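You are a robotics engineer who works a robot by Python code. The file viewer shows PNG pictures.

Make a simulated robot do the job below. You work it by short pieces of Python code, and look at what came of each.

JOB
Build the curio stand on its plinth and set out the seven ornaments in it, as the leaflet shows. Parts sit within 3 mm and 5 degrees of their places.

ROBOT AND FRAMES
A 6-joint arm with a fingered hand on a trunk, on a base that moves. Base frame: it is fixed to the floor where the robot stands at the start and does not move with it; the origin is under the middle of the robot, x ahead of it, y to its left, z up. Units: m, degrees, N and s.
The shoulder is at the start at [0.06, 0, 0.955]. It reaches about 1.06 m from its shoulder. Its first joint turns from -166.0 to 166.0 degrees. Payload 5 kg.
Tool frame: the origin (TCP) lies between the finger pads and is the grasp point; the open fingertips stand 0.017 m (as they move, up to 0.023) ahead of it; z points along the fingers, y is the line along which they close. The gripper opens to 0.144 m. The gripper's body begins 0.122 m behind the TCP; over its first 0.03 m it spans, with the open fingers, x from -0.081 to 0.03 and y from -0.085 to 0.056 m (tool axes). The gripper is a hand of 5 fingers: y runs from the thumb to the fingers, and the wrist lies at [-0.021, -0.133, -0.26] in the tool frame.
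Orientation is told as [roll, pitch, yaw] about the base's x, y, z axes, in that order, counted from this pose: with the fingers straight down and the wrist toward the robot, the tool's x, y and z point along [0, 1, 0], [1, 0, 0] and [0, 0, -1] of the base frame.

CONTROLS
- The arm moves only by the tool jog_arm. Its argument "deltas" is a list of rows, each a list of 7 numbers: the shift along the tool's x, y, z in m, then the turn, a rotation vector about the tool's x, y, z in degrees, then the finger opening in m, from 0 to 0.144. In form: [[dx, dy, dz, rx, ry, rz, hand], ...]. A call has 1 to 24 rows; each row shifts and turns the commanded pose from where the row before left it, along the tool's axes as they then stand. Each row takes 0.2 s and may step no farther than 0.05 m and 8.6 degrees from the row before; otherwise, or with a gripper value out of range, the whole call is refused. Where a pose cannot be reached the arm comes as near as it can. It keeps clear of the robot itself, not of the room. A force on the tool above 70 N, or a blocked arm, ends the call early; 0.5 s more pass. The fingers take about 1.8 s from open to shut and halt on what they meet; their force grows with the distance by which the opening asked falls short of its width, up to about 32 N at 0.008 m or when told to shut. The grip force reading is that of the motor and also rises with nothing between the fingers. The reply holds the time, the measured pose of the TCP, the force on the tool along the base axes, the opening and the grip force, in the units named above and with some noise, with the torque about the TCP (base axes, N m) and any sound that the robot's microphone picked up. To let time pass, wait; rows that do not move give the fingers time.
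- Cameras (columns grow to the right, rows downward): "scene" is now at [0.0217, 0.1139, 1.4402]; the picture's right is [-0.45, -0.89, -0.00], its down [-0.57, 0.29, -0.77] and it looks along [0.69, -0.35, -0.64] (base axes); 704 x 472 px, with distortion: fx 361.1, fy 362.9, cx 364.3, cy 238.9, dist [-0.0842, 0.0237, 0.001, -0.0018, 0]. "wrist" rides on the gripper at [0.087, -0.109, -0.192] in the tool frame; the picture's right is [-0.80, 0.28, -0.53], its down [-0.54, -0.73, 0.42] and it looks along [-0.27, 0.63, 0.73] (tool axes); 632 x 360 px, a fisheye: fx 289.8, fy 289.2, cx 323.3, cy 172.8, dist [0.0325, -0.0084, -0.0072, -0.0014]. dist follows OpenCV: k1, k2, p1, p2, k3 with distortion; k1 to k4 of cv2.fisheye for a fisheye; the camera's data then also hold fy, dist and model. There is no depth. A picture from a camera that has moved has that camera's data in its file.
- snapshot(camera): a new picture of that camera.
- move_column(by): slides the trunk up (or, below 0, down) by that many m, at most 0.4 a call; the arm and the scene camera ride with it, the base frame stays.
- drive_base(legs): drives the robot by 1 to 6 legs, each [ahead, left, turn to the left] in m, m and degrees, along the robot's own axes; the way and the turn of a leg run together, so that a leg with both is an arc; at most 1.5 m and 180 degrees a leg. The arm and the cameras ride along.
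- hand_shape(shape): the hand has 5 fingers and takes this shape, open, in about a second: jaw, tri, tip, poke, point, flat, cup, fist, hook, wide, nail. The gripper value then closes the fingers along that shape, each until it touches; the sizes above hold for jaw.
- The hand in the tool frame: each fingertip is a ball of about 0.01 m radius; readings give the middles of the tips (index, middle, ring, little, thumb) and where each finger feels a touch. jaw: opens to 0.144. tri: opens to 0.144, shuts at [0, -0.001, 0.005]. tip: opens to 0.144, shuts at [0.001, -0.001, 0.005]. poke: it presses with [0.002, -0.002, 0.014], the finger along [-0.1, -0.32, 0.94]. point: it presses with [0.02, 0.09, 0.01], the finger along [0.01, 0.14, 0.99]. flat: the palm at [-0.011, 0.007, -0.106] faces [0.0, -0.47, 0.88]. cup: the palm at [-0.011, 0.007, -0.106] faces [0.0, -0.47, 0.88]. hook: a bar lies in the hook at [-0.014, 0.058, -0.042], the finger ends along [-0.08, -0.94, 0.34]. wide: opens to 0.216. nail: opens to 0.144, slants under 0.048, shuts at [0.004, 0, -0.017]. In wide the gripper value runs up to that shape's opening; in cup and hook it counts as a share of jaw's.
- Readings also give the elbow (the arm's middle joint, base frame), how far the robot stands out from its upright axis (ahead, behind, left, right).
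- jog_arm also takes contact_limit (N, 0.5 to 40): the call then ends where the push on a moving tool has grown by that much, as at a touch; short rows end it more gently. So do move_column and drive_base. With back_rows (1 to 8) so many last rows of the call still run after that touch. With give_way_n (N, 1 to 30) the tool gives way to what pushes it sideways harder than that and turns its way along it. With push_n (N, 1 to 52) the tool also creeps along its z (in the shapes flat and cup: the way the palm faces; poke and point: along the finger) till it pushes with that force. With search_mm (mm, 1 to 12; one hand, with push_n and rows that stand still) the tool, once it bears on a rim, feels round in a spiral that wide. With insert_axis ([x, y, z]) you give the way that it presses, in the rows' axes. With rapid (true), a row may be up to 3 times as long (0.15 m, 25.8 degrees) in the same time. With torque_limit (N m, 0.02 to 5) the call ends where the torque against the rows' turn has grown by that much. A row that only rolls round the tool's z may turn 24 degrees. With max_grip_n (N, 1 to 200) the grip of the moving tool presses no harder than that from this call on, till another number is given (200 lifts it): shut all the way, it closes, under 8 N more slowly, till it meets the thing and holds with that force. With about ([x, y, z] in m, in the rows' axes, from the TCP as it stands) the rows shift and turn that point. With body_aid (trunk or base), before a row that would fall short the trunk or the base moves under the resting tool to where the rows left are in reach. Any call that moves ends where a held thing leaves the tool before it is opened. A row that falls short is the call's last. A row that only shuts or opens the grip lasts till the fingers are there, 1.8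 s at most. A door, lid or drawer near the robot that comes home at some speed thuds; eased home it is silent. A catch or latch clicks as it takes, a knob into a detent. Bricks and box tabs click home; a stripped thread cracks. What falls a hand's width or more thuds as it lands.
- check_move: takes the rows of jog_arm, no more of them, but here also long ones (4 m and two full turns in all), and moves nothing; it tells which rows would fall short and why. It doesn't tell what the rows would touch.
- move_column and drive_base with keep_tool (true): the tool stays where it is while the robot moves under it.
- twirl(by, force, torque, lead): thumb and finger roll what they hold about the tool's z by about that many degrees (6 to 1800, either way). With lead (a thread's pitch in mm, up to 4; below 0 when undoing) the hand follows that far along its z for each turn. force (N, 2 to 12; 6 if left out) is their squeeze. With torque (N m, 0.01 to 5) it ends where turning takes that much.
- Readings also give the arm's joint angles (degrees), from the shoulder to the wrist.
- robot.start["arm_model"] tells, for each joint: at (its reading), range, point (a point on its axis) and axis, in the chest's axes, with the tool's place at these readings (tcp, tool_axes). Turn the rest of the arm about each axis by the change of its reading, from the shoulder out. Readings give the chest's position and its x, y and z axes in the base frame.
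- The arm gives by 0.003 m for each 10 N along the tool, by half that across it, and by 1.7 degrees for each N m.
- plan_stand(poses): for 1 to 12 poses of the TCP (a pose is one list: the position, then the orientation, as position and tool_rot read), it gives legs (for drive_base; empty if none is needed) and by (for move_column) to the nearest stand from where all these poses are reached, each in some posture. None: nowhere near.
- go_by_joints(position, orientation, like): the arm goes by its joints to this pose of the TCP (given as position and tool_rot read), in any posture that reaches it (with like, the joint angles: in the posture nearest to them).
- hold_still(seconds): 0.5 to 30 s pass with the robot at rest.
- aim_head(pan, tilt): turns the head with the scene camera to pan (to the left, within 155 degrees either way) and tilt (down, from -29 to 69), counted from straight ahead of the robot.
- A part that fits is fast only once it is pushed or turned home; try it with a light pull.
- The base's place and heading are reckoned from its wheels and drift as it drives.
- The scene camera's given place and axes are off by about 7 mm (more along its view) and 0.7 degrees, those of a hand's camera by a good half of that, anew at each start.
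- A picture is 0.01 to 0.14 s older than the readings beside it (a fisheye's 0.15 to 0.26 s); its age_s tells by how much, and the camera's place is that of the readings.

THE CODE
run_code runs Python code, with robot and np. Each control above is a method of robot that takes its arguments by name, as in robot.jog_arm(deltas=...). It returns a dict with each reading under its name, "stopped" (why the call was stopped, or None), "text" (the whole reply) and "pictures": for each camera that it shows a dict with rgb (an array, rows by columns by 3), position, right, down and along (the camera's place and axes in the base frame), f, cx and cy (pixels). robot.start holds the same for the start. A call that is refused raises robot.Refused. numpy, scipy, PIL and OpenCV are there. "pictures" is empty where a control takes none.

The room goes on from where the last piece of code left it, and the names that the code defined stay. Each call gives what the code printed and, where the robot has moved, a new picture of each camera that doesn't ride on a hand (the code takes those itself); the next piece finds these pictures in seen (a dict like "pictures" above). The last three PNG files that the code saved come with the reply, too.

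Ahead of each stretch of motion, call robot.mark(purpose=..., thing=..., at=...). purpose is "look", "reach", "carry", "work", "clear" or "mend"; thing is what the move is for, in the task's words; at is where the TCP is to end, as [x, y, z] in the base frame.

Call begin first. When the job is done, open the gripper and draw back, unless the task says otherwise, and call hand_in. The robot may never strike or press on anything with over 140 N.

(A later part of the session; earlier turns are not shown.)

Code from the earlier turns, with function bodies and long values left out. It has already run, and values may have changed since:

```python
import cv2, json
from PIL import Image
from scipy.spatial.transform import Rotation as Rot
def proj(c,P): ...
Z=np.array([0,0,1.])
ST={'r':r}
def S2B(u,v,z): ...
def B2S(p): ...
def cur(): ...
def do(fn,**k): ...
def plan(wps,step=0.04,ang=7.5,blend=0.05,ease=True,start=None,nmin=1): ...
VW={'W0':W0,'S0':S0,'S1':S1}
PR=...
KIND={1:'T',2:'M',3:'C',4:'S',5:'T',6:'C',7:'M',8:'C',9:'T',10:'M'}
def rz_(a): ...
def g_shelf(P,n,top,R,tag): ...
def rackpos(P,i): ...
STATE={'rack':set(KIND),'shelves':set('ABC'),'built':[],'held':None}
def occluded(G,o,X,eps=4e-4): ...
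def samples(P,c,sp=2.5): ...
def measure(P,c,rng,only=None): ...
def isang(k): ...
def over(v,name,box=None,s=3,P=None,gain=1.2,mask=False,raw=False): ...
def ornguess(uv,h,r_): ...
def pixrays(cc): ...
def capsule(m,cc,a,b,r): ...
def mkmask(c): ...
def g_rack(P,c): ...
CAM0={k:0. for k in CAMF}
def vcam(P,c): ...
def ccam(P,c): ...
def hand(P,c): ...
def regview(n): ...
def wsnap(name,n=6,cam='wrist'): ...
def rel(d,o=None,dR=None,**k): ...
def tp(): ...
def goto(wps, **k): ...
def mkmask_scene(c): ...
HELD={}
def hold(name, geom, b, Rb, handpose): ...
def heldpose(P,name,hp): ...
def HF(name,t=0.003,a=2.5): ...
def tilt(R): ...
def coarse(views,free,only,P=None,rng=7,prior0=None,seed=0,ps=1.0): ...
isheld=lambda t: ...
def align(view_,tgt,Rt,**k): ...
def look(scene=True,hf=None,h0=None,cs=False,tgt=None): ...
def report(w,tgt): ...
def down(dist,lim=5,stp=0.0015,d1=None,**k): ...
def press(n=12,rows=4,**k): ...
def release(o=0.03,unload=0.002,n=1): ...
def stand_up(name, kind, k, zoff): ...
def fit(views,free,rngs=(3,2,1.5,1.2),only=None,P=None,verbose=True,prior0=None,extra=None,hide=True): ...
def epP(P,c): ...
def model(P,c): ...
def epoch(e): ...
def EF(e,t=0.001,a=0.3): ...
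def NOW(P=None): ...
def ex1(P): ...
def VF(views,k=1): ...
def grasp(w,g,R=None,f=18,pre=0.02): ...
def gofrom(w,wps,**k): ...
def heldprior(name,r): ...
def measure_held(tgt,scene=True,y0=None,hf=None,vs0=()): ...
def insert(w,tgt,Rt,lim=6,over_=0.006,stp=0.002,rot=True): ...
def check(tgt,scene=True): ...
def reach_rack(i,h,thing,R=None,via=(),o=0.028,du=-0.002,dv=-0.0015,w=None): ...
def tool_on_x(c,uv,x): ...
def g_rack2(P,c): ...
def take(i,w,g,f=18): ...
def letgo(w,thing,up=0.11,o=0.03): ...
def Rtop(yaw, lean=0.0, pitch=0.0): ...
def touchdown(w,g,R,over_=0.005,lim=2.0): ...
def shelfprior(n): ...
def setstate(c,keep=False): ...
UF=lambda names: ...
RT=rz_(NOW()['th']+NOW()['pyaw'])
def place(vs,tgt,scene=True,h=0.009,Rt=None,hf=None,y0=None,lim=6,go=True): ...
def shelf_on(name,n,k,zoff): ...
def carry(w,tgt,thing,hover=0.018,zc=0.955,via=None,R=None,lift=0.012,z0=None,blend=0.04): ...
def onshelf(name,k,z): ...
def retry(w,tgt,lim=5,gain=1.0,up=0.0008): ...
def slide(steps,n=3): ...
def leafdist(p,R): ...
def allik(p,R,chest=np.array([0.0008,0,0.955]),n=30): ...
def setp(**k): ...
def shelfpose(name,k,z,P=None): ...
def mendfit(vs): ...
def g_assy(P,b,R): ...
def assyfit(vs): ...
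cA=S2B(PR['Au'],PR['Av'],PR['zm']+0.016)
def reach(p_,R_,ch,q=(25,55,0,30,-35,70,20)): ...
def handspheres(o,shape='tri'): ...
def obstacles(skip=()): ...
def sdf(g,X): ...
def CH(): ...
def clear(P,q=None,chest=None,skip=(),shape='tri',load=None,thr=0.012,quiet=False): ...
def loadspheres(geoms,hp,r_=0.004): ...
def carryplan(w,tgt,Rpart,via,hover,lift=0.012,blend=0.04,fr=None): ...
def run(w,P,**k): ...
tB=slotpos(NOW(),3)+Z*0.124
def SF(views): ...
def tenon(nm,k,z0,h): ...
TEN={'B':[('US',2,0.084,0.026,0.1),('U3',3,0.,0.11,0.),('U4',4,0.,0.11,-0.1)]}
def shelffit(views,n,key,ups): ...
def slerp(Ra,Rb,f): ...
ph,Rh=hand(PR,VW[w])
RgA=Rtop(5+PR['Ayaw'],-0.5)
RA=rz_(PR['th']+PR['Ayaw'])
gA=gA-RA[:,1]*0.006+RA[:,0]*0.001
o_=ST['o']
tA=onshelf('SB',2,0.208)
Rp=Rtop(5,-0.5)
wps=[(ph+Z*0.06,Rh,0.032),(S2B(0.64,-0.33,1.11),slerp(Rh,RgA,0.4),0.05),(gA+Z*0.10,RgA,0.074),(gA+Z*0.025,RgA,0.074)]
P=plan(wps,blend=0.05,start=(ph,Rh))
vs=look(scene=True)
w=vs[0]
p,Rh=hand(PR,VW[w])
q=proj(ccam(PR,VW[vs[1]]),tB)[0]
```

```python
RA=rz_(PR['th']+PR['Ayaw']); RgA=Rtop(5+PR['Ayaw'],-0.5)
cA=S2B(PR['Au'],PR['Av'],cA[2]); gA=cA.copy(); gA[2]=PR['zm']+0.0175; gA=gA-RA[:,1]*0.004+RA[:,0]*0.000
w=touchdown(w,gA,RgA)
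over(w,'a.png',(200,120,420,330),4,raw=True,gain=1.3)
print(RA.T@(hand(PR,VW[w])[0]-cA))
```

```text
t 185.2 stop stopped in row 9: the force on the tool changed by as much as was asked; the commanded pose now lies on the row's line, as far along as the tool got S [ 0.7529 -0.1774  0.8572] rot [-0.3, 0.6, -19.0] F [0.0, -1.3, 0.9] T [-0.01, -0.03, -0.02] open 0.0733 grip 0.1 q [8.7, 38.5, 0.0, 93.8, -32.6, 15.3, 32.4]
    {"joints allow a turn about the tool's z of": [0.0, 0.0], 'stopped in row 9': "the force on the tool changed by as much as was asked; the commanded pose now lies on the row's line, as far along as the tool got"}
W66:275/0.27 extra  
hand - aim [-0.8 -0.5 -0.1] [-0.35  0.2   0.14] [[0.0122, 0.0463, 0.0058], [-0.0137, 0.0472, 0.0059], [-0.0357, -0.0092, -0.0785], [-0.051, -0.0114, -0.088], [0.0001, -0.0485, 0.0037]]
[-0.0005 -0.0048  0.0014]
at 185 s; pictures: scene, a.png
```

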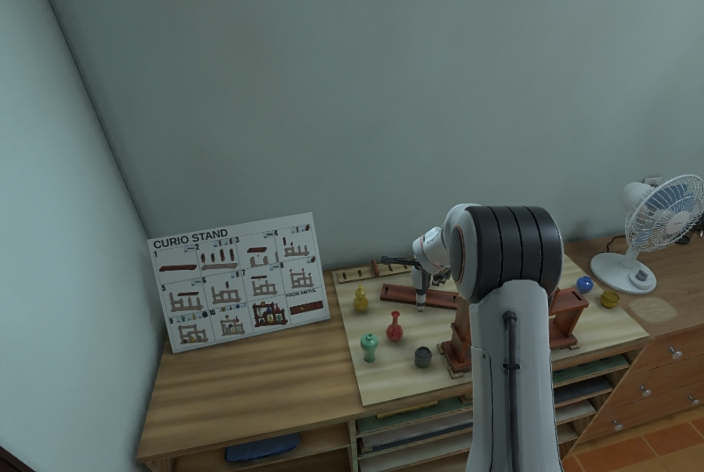

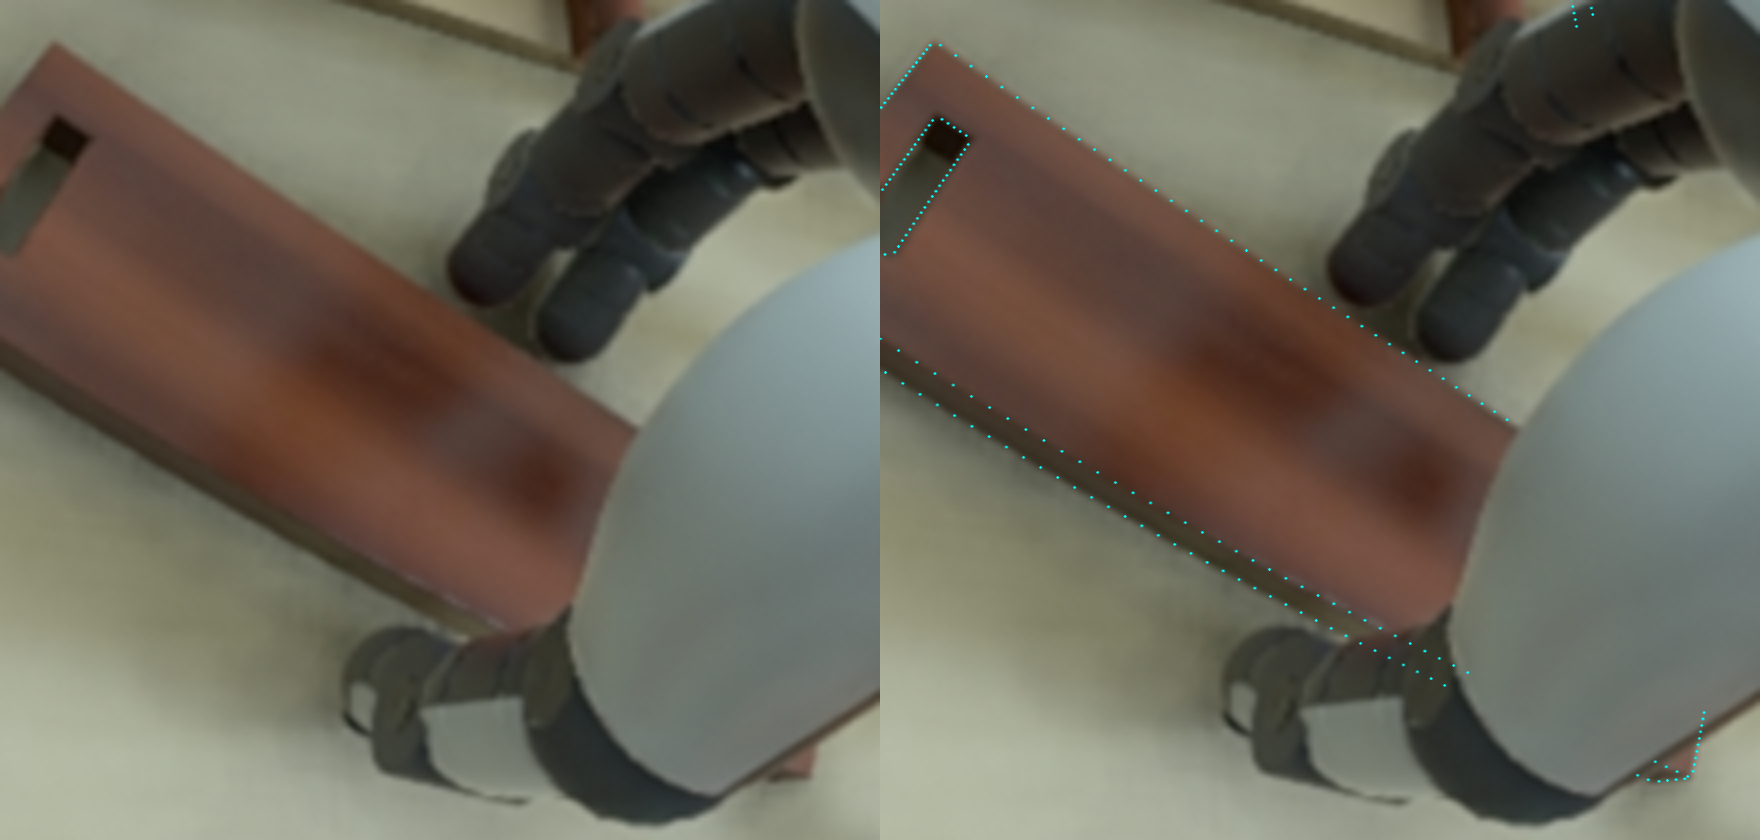

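```python
ph,Rh=hand(PR,VW[w]); ST['o']=0.0
r=do(robot.jog_arm,deltas=[[0,0,0,0,0,0,0.066],[0]*7,[0]*7],max_grip_n=20); print(r['fingertips'])
vs=look(scene=False); w=vs[0]
fit([w],{'Au':.002,'Av':.002,'Ayaw':1.,**VF([w])},rngs=(1.5,1.2,1),prior0=CAM0)
RA=rz_(PR['th']+PR['Ayaw']); topA=S2B(PR['Au'],PR['Av'],PR['zm']+PR['sT'])
STATE['shelves'].discard('A')
hold('hA',lambda P,b,R:g_shelf(P,'A',b,R,'held'),topA,RA,hand(PR,VW[w])); print(HELD['hA'][0])
over(w,'a.png',(200,120,420,330),4,raw=True,gain=1.3)
ph,Rh=hand(PR,VW[w]); L=loadspheres(STATE['held'](PR,{'name':w}),(ph,Rh))
tA=onshelf('SB',2,0.208)
for via in ([topA+Z*0.11,S2B(0.70,-0.22,1.09),tA+Z*0.05],[topA+Z*0.15,S2B(0.70,-0.22,1.11),tA+Z*0.055]):
    P=carryplan(w,tA,RT,via,0.02); clear(P,load=L,thr=0.03)
```

```text
t 186.9 stop None S [ 0.7532 -0.1776  0.8572] rot [-0.2, 0.5, -19.0] F [1.1, -0.2, -0.4] T [0.01, -0.04, -0.03] open 0.0553 grip 19.7 q [8.7, 38.5, 0.0, 93.9, -32.7, 15.2, 32.6]
    {'mean force': [0.26, -0.09, 0.04], 'touch': [[0.0132, 0.0326, 0.0074], [-0.0122, 0.0319, 0.0051], None, None, [-0.0006, -0.0282, 0.0047]], "joints allow a turn about the tool's z of": [0.0, 0.0]}
[[0.0113, 0.0389, 0.0058], [-0.0116, 0.0401, 0.0054], [-0.0352, -0.0081, -0.0903], [-0.0517, -0.0094, -0.0968], [0.0002, -0.0359, 0.0045]]
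W67:267/0.50 extra  
W67:265/0.26 extra  Au 757.6±0.2, Av -172.0±0.2, Ayaw -24.40±0.10
[0.005  0.0013 0.0043]
n 15 ik err 0.0000 q end [ 37   3   0 107  20  54 -76] q4 91..107 q6 15..56 max step 11 | indextip/table 3@0, middletip/table 3@0, load/table 4@0, thumbtip/table 4@0, index/table 6@0, middle/table 6@0, thumb/table 8@0, load/UMt 17@14, load/UTt 17@14, load/UM 21@14, load/UT 21@14
n 15 ik err 0.0000 q end [ 37   3   0 107  20  54 -76] q4 89..107 q6 15..56 max step 11 | indextip/table 3@0, middletip/table 3@0, load/table 4@0, thumbtip/table 4@0, index/table 6@0, middle/table 6@0, thumb/table 8@0, load/UMt 17@14, load/UTt 17@14, load/UM 21@14, load/UT 21@14
at 187 s; pictures: scene, a.png
```

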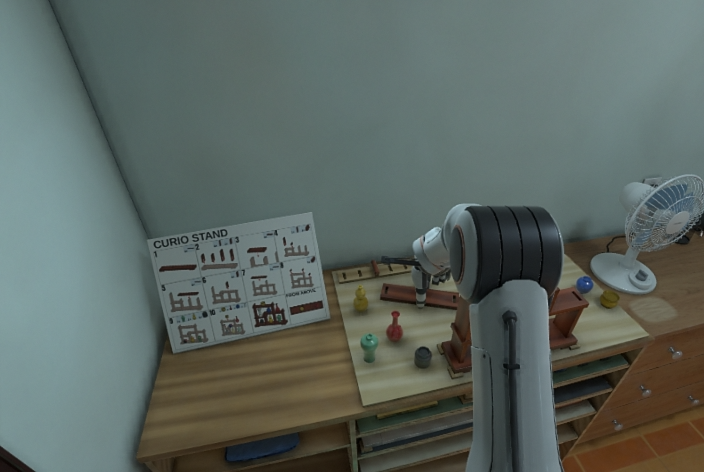

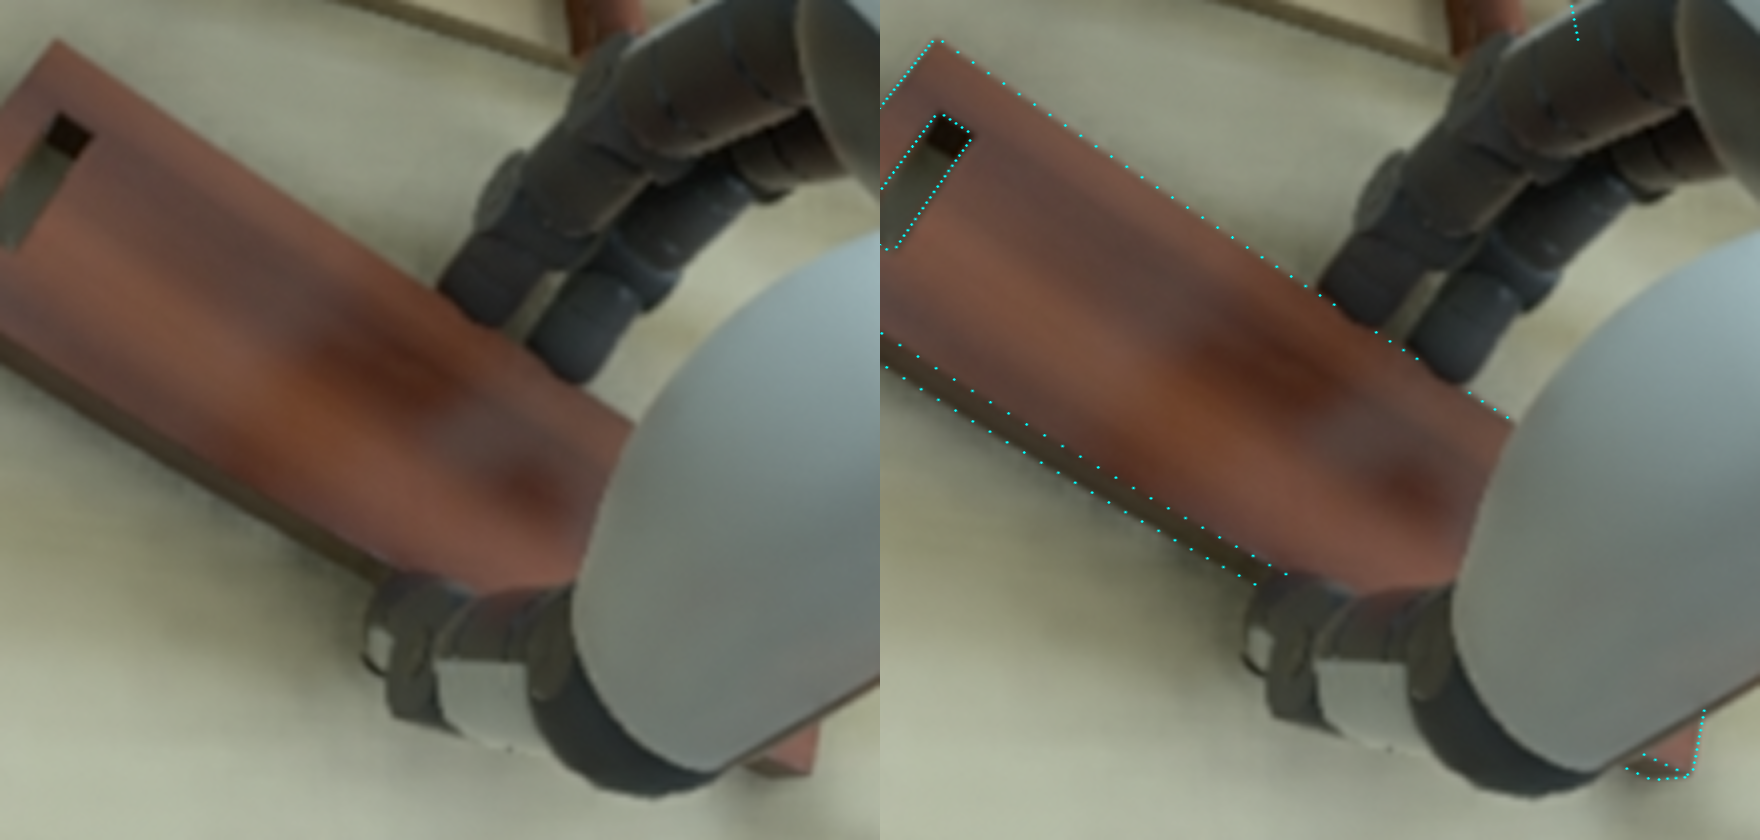

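```python
P=carryplan(w,tA,RT,[topA+Z*0.14,S2B(0.70,-0.22,1.11),tA+Z*0.055],0.019)
robot.mark(purpose='carry',thing='top shelf',at=[float(x) for x in P[-1][0]-Z*0.019])
r=run(w,P)
TEN['A']=[('UT',1,0.084,0.11,0.1),('UM',3,0.124,0.07,-0.1)]
vs=look(scene=True); D=shelffit(vs,'hA','A',['UT','UM'])
over(vs[0],'a.png',(130,100,560,360),2,raw=True,gain=1.3)
q=proj(ccam(PR,VW[vs[1]]),tA)[0]; over(vs[1],'b.png',(q[0]-90,q[1]-55,q[0]+90,q[1]+85),5,raw=True)
```

```text
t 191.0 stop None S [ 0.5304 -0.2926  1.0929] rot [-0.3, 0.6, 5.2] F [0.1, 0.4, -1.2] T [0.02, 0.01, 0.0] open 0.0538 grip 20.0 q [37.1, 3.4, 0.0, 107.4, 19.5, 53.3, -75.3]
    {'touch': [[0.0117, 0.0318, 0.0067], [-0.0125, 0.0321, 0.006], None, None, [-0.0003, -0.029, 0.0036]], "joints allow a turn about the tool's z of": [30.0, -80.0]}
W68:569/0.30 extra  
W68:734/0.30 S68:733/0.22 extra  hAx -0.3±0.2, hAy -0.5±0.1, hAz 0.2±0.3, hAu_a 0.23±0.17, hAv_a -0.03±0.41, hAz_a 0.77±0.12, UTx -0.2±0.2, UTy -0.0±0.3, UTu_a -0.06±0.16, UTz_a 0.95±0.51, UMx -0.3±0.3, UMy -0.2±0.3, UMu_a 0.02±0.28, UMz_a 0.28±0.68
UT slot - tenon [-0.6 -0.6 12.5]
UM slot - tenon [ 1.8 -0.2 11.8]
tilt [0.19 0.22 0.66]
at 191 s; pictures: scene, a.png, b.png
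```

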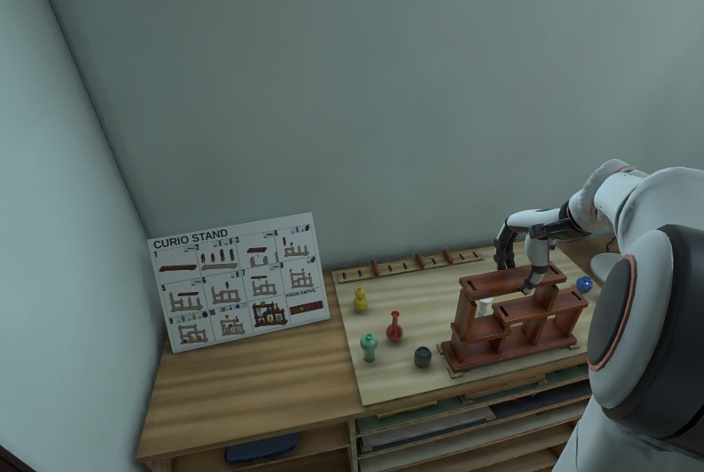

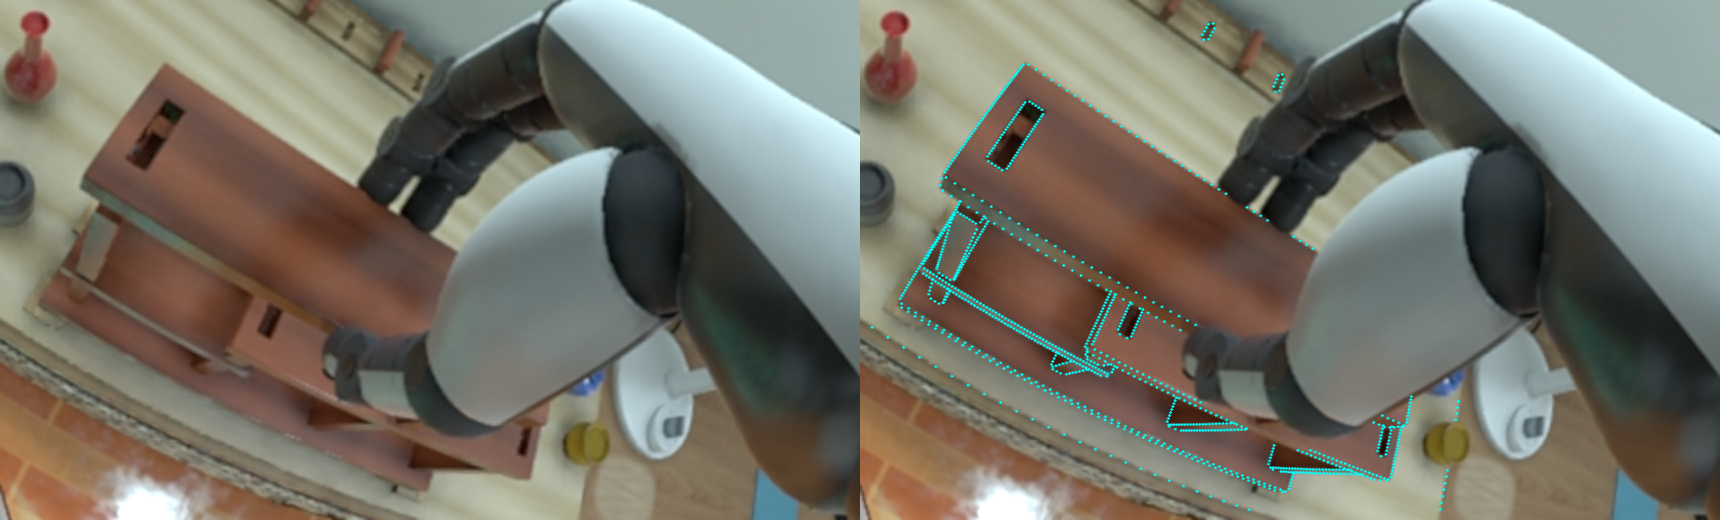

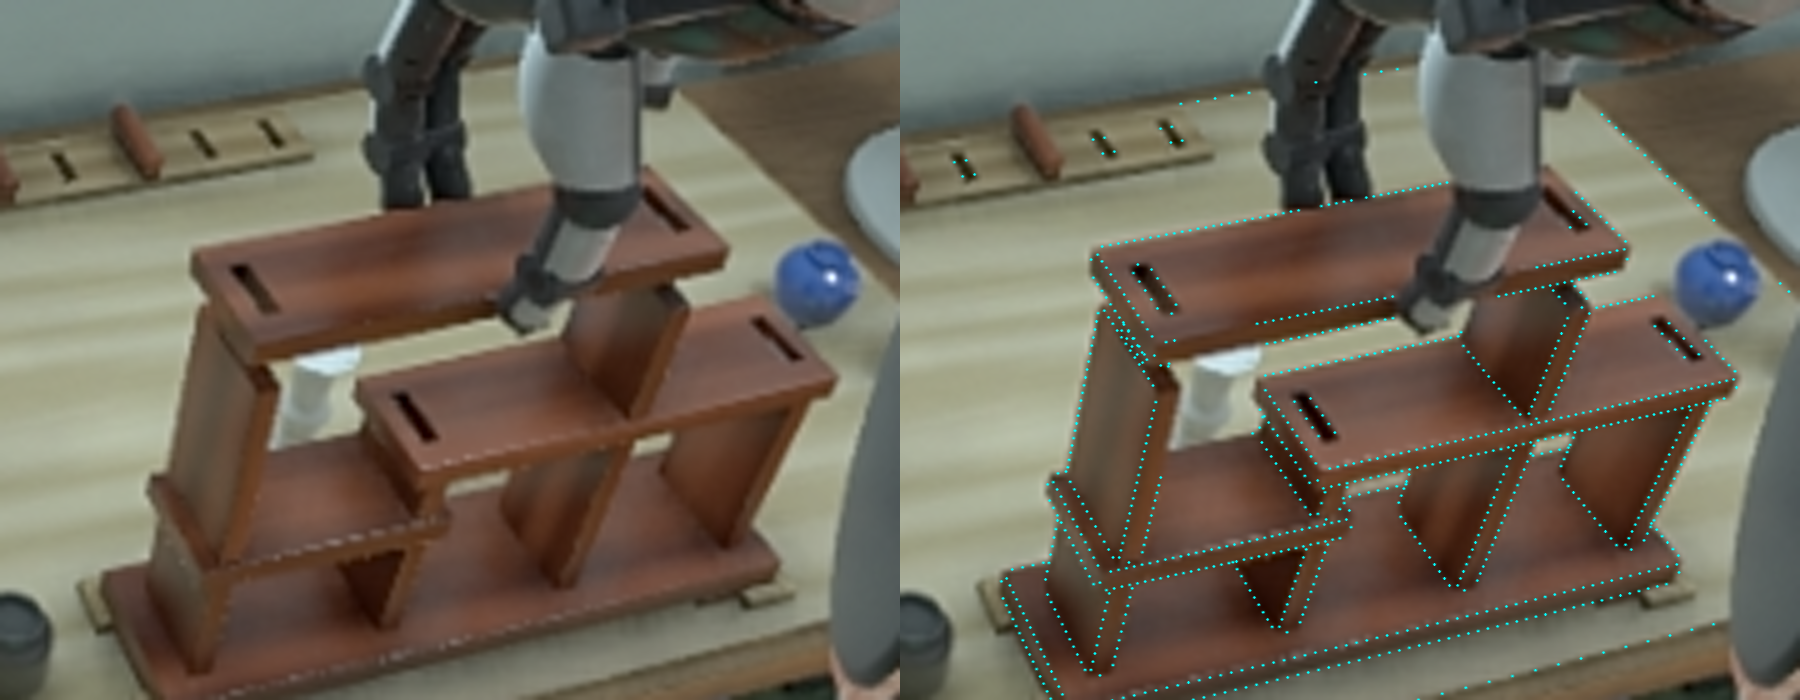

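```python
def tenmid(key):
    T=[tenon(nm,k,z0,h) for nm,k,z0,h,s in TEN[key]]; d=B2S(T[0]-T[-1]); yaw=np.degrees(np.arctan2(-d[0],d[1])); return np.mean(T,0)+Z*0.008,rz_(PR['th']+yaw)
tA2,RA2=tenmid('A'); print(B2S(tA2-tA),tilt(RA2))
vsA=vs
r=align(vs[0],tA2+S2B(0.0003,0,0)+Z*0.0085,RA2)
vs=look(scene=True); D=shelffit(vsA+vs,'hA','A',['UT','UM'])
over(vs[0],'a.png',(130,100,560,360),2,raw=True,gain=1.3)
q=proj(ccam(PR,VW[vs[1]]),tA)[0]; over(vs[1],'b.png',(q[0]-90,q[1]-55,q[0]+90,q[1]+85),5,raw=True)
```

```text
[ 0.0002 -0.0001 -0.    ] [0.   0.   0.14]
t 191.6 stop None S [ 0.5291 -0.2927  1.0844] rot [-0.3, 0.3, 4.7] F [-0.7, -0.5, -1.1] T [-0.01, 0.04, -0.03] open 0.0538 grip 19.8 q [37.2, 3.5, 0.0, 108.7, 21.1, 51.4, -75.8]
    {'touch': [[0.0128, 0.0324, 0.0062], [-0.0121, 0.0318, 0.0059], None, None, [0.0001, -0.0286, 0.0048]], "joints allow a turn about the tool's z of": [20.0, -80.0]}
    err mm [-0.9 -0.5  1.2] deg [ 0.19 -0.08  0.02]
W69:567/0.30 extra  
W68:734/0.30 S68:731/0.21 W69:728/0.31 S69:705/0.21 extra  hAx -0.3±0.1, hAy -0.5±0.1, hAz 0.2±0.2, hAu_a 0.28±0.13, hAv_a 0.02±0.31, hAz_a 0.79±0.09, UTx -0.3±0.2, UTy -0.1±0.2, UTu_a -0.16±0.12, UTz_a 1.43±0.40, UMx -0.4±0.3, UMy -0.2±0.3, UMu_a -0.03±0.27, UMz_a 0.39±0.64
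UT slot - tenon [ 0.6 -0.   3.2]
UM slot - tenon [1.3 0.4 2.5]
tilt [ 0.2  -0.11  0.18]
at 192 s; pictures: scene, a.png, b.png
```

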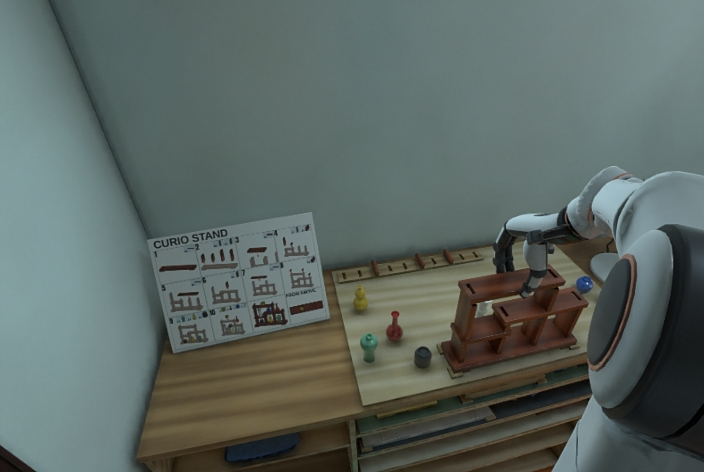

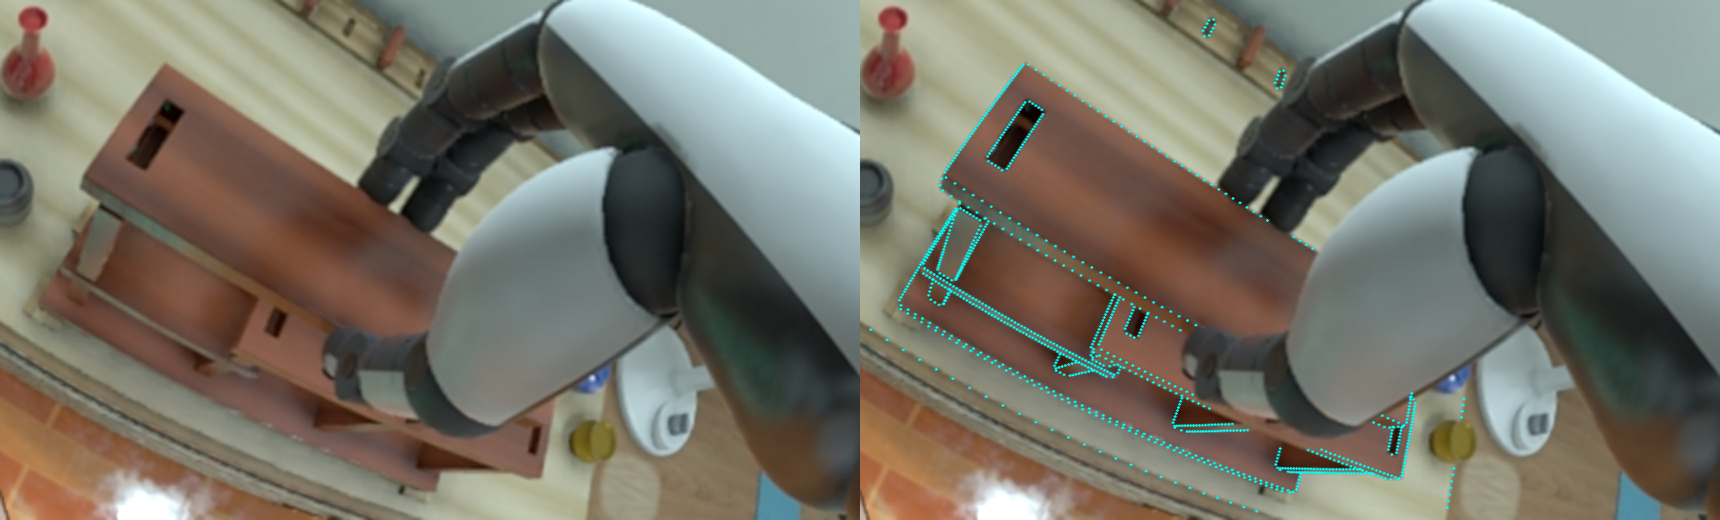

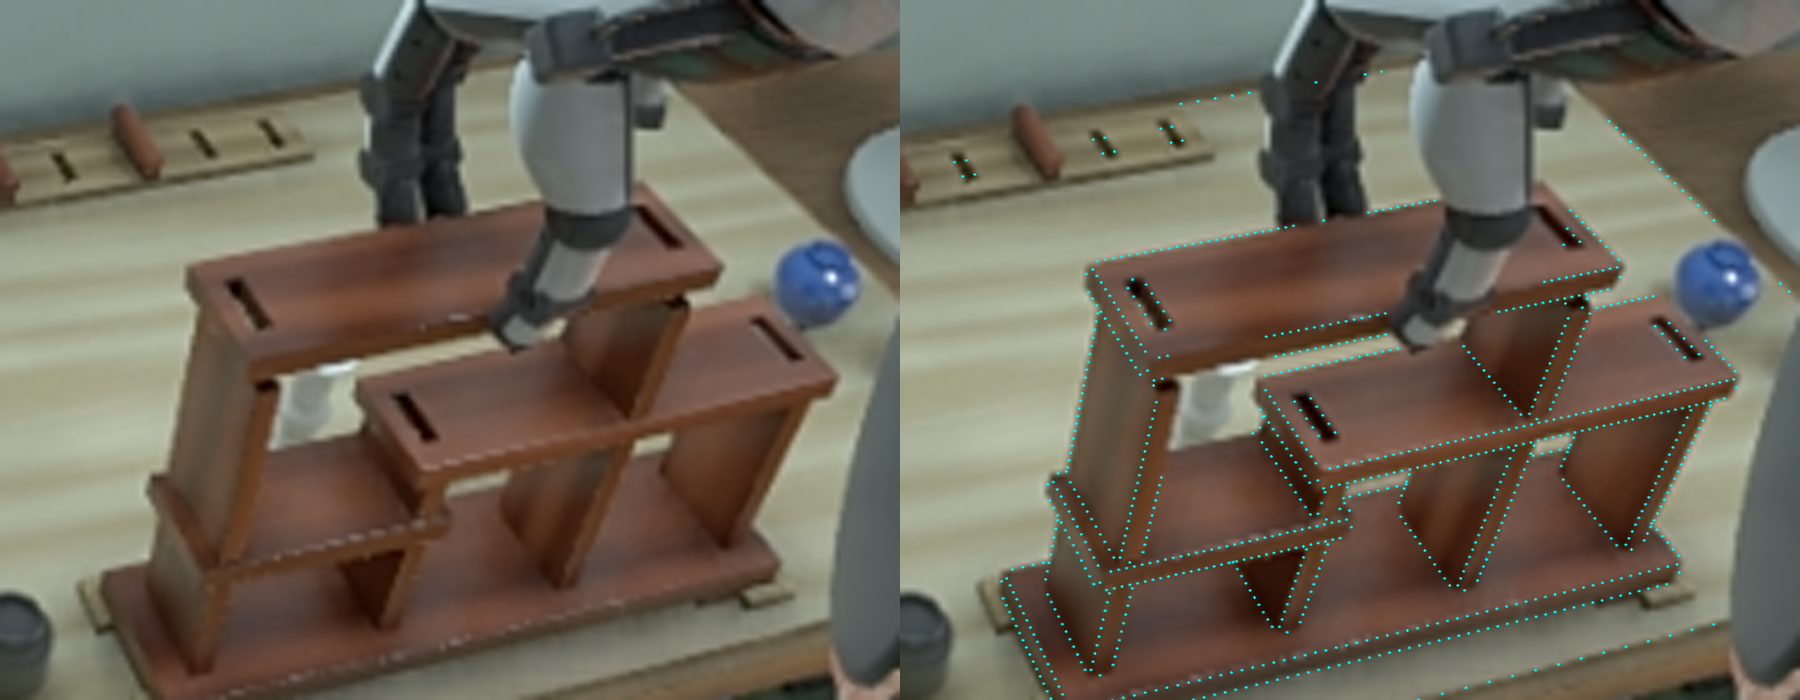

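```python
r=down(0.014,lim=5,stp=0.002,d1=(-0.0002,0.0,0))
vs=look(scene=True); D=shelffit(vs,'hA','A',['UT','UM'])
over(vs[0],'a.png',(130,100,560,360),2,raw=True,gain=1.3)
q=proj(ccam(PR,VW[vs[1]]),tA)[0]; over(vs[1],'b.png',(q[0]-90,q[1]-55,q[0]+90,q[1]+85),5,raw=True)
```

```text
t 193.9 stop stopped in row 8: the force on the tool changed by as much as was asked; the commanded pose now lies on the row's line, as far along as the tool got S [ 0.5299 -0.2943  1.0744] rot [-0.3, 0.3, 4.8] F [-0.4, 0.3, 0.0] T [-0.01, 0.01, 0.04] open 0.0541 grip 20.4 q [37.3, 4.0, 0.0, 109.5, 22.3, 50.3, -76.7]
    {'touch': [[0.0117, 0.0321, 0.0061], [-0.0121, 0.0316, 0.0049], None, None, [0.0004, -0.0274, 0.0045]], "joints allow a turn about the tool's z of": [20.0, -80.0], 'stopped in row 8': "the force on the tool changed by as much as was asked; the commanded pose now lies on the row's line, as far along as the tool got"}
    moved [  0.8  -1.6 -10. ]
W70:570/0.32 extra  
W70:733/0.30 S70:689/0.23 extra  hAx -0.3±0.2, hAy -0.3±0.1, hAz 0.3±0.3, hAu_a 0.17±0.19, hAv_a 0.15±0.42, hAz_a 0.12±0.12, UTx -0.0±0.2, UTy -0.2±0.2, UTu_a 0.06±0.21, UTz_a 0.70±0.51, UMx -0.3±0.3, UMy -0.3±0.4, UMu_a 0.08±0.29, UMz_a 0.49±0.72
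UT slot - tenon [ 0.5 -0.7 -6.1]
UM slot - tenon [-0.6 -0.7 -6.4]
tilt [ 0.07  0.   -0.42]
at 194 s; pictures: scene, a.png, b.png
```

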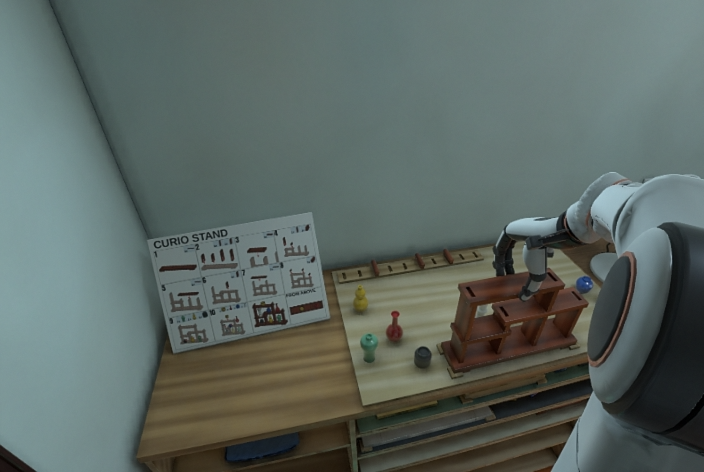

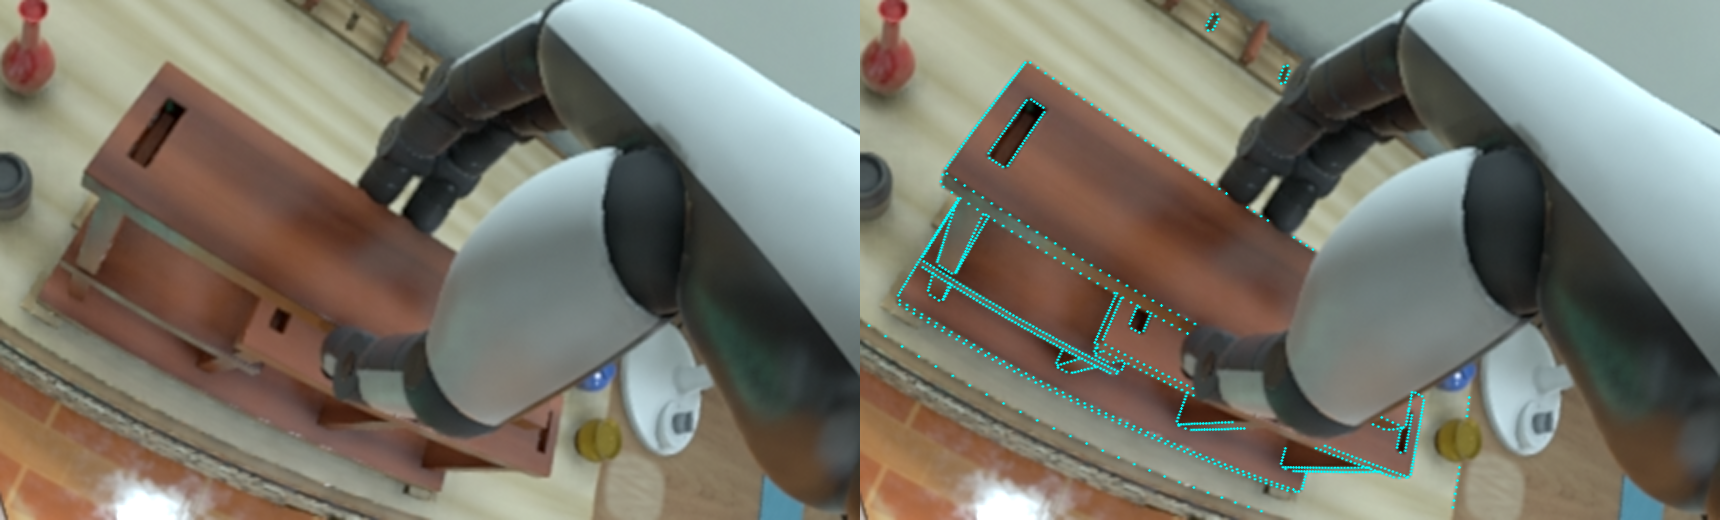

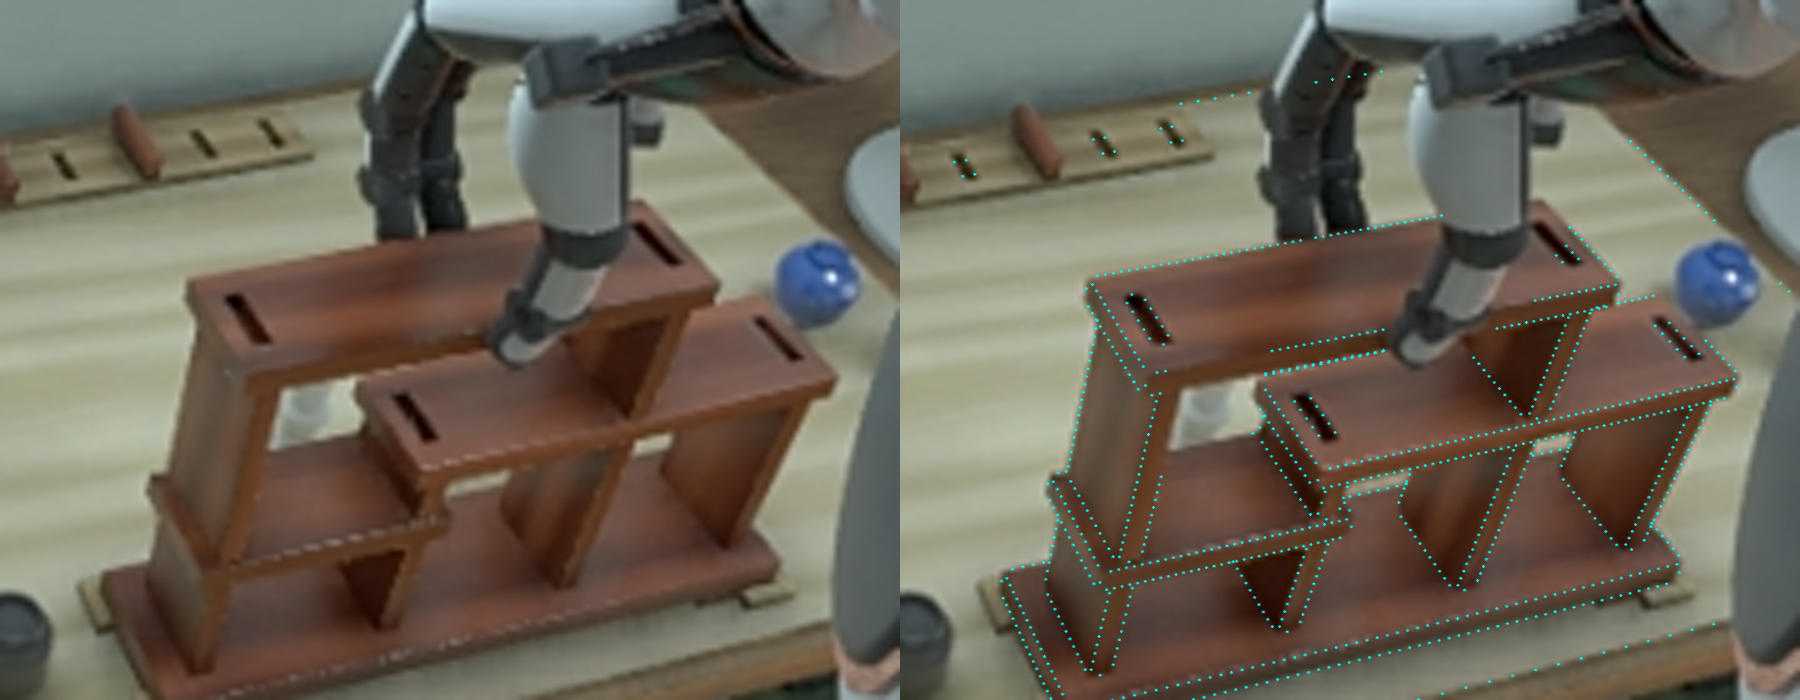

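```python
res=[]
for n,c in VW.items():
    if n[0]!='W': continue
    cc=ccam(PR,c)
    for i in (3,6,8):
        X=rackpos(PR,i)+Z*0.008; q=proj(cc,X)[0]; d=np.linalg.norm(X-cc['position'])
        if 20<q[0]<610 and 20<q[1]<340 and d<0.33: res.append((round(d,3),n,i,np.round(q).astype(int).tolist()))
print(sorted(res))
```

```text
[(np.float64(0.233), 'W34', 3, [297, 297]), (np.float64(0.237), 'W33', 3, [299, 300]), (np.float64(0.258), 'W22', 6, [302, 309]), (np.float64(0.258), 'W23', 6, [303, 307]), (np.float64(0.281), 'W66', 3, [217, 67]), (np.float64(0.281), 'W67', 3, [216, 67]), (np.float64(0.293), 'W3', 8, [309, 314]), (np.float64(0.293), 'W60', 3, [332, 209]), (np.float64(0.295), 'W4', 8, [308, 315]), (np.float64(0.296), 'W22', 8, [333, 216]), (np.float64(0.296), 'W61', 3, [334, 213]), (np.float64(0.297), 'W23', 8, [334, 214]), (np.float64(0.297), 'W65', 3, [207, 86]), (np.float64(0.306), 'W34', 6, [344, 161]), (np.float64(0.309), 'W33', 6, [346, 165]), (np.float64(0.325), 'W13', 6, [334, 234]), (np.float64(0.328), 'W12', 6, [334, 229]), (np.float64(0.328), 'W66', 6, [348, 113]), (np.float64(0.329), 'W67', 6, [348, 113])]
at 194 s; pictures: none, as the robot has not moved
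```

```python
print({k:(type(v).__name__) for k,v in VW['W66'].items()})
def crops(items,name,half=40,s=5,gain=1.5,cols=4,draw=None):
    T=[]
    for n,X in items:
        c=VW[n]; cc=ccam(PR,c); q=proj(cc,X)[0]; im=np.asarray(c['rgb'])[...,:3].astype(np.float32)
        M=np.array([[s,0,(half-q[0])*s],[0,s,(half-q[1])*s]],np.float32)
        t=np.clip(cv2.warpAffine(im,M,(2*half*s,2*half*s),flags=cv2.INTER_CUBIC)*gain,0,255).astype(np.uint8)
        if draw is not None:
            for p_ in proj(cc,draw(n,X,cc)): cv2.circle(t,tuple(np.int32((M@np.r_[p_,1])*16)),14,(0,255,255),-1,cv2.LINE_AA,4)
        cv2.putText(t,n,(4,16),0,.5,(255,255,0),1); T.append(t)
    while len(T)%cols: T.append(T[0]*0)
    Image.fromarray(np.concatenate([np.concatenate(T[i:i+cols],1) for i in range(0,len(T),cols)],0)).save(name)
its=[(n,rackpos(PR,i)+Z*0.008) for n,i in (('W34',3),('W22',6),('W66',3),('W3',8),('W65',3),('W66',6),('W34',6),('W62',8))]
crops(its,'a.png',half=45,s=5,gain=1.7)
```

```text
{'position': 'ndarray', 'right': 'ndarray', 'down': 'ndarray', 'along': 'ndarray', 'f': 'float', 'cx': 'float', 'cy': 'float', 'fy': 'float', 'dist': 'ndarray', 'model': 'str', 'age_s': 'float', 'rgb': 'ndarray', 'tcp': 'tuple', 'r': 'dict', 'name': 'str', 'read': 'tuple', 'state': 'dict', 'mask': 'ndarray'}
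at 194 s; pictures: a.png
```

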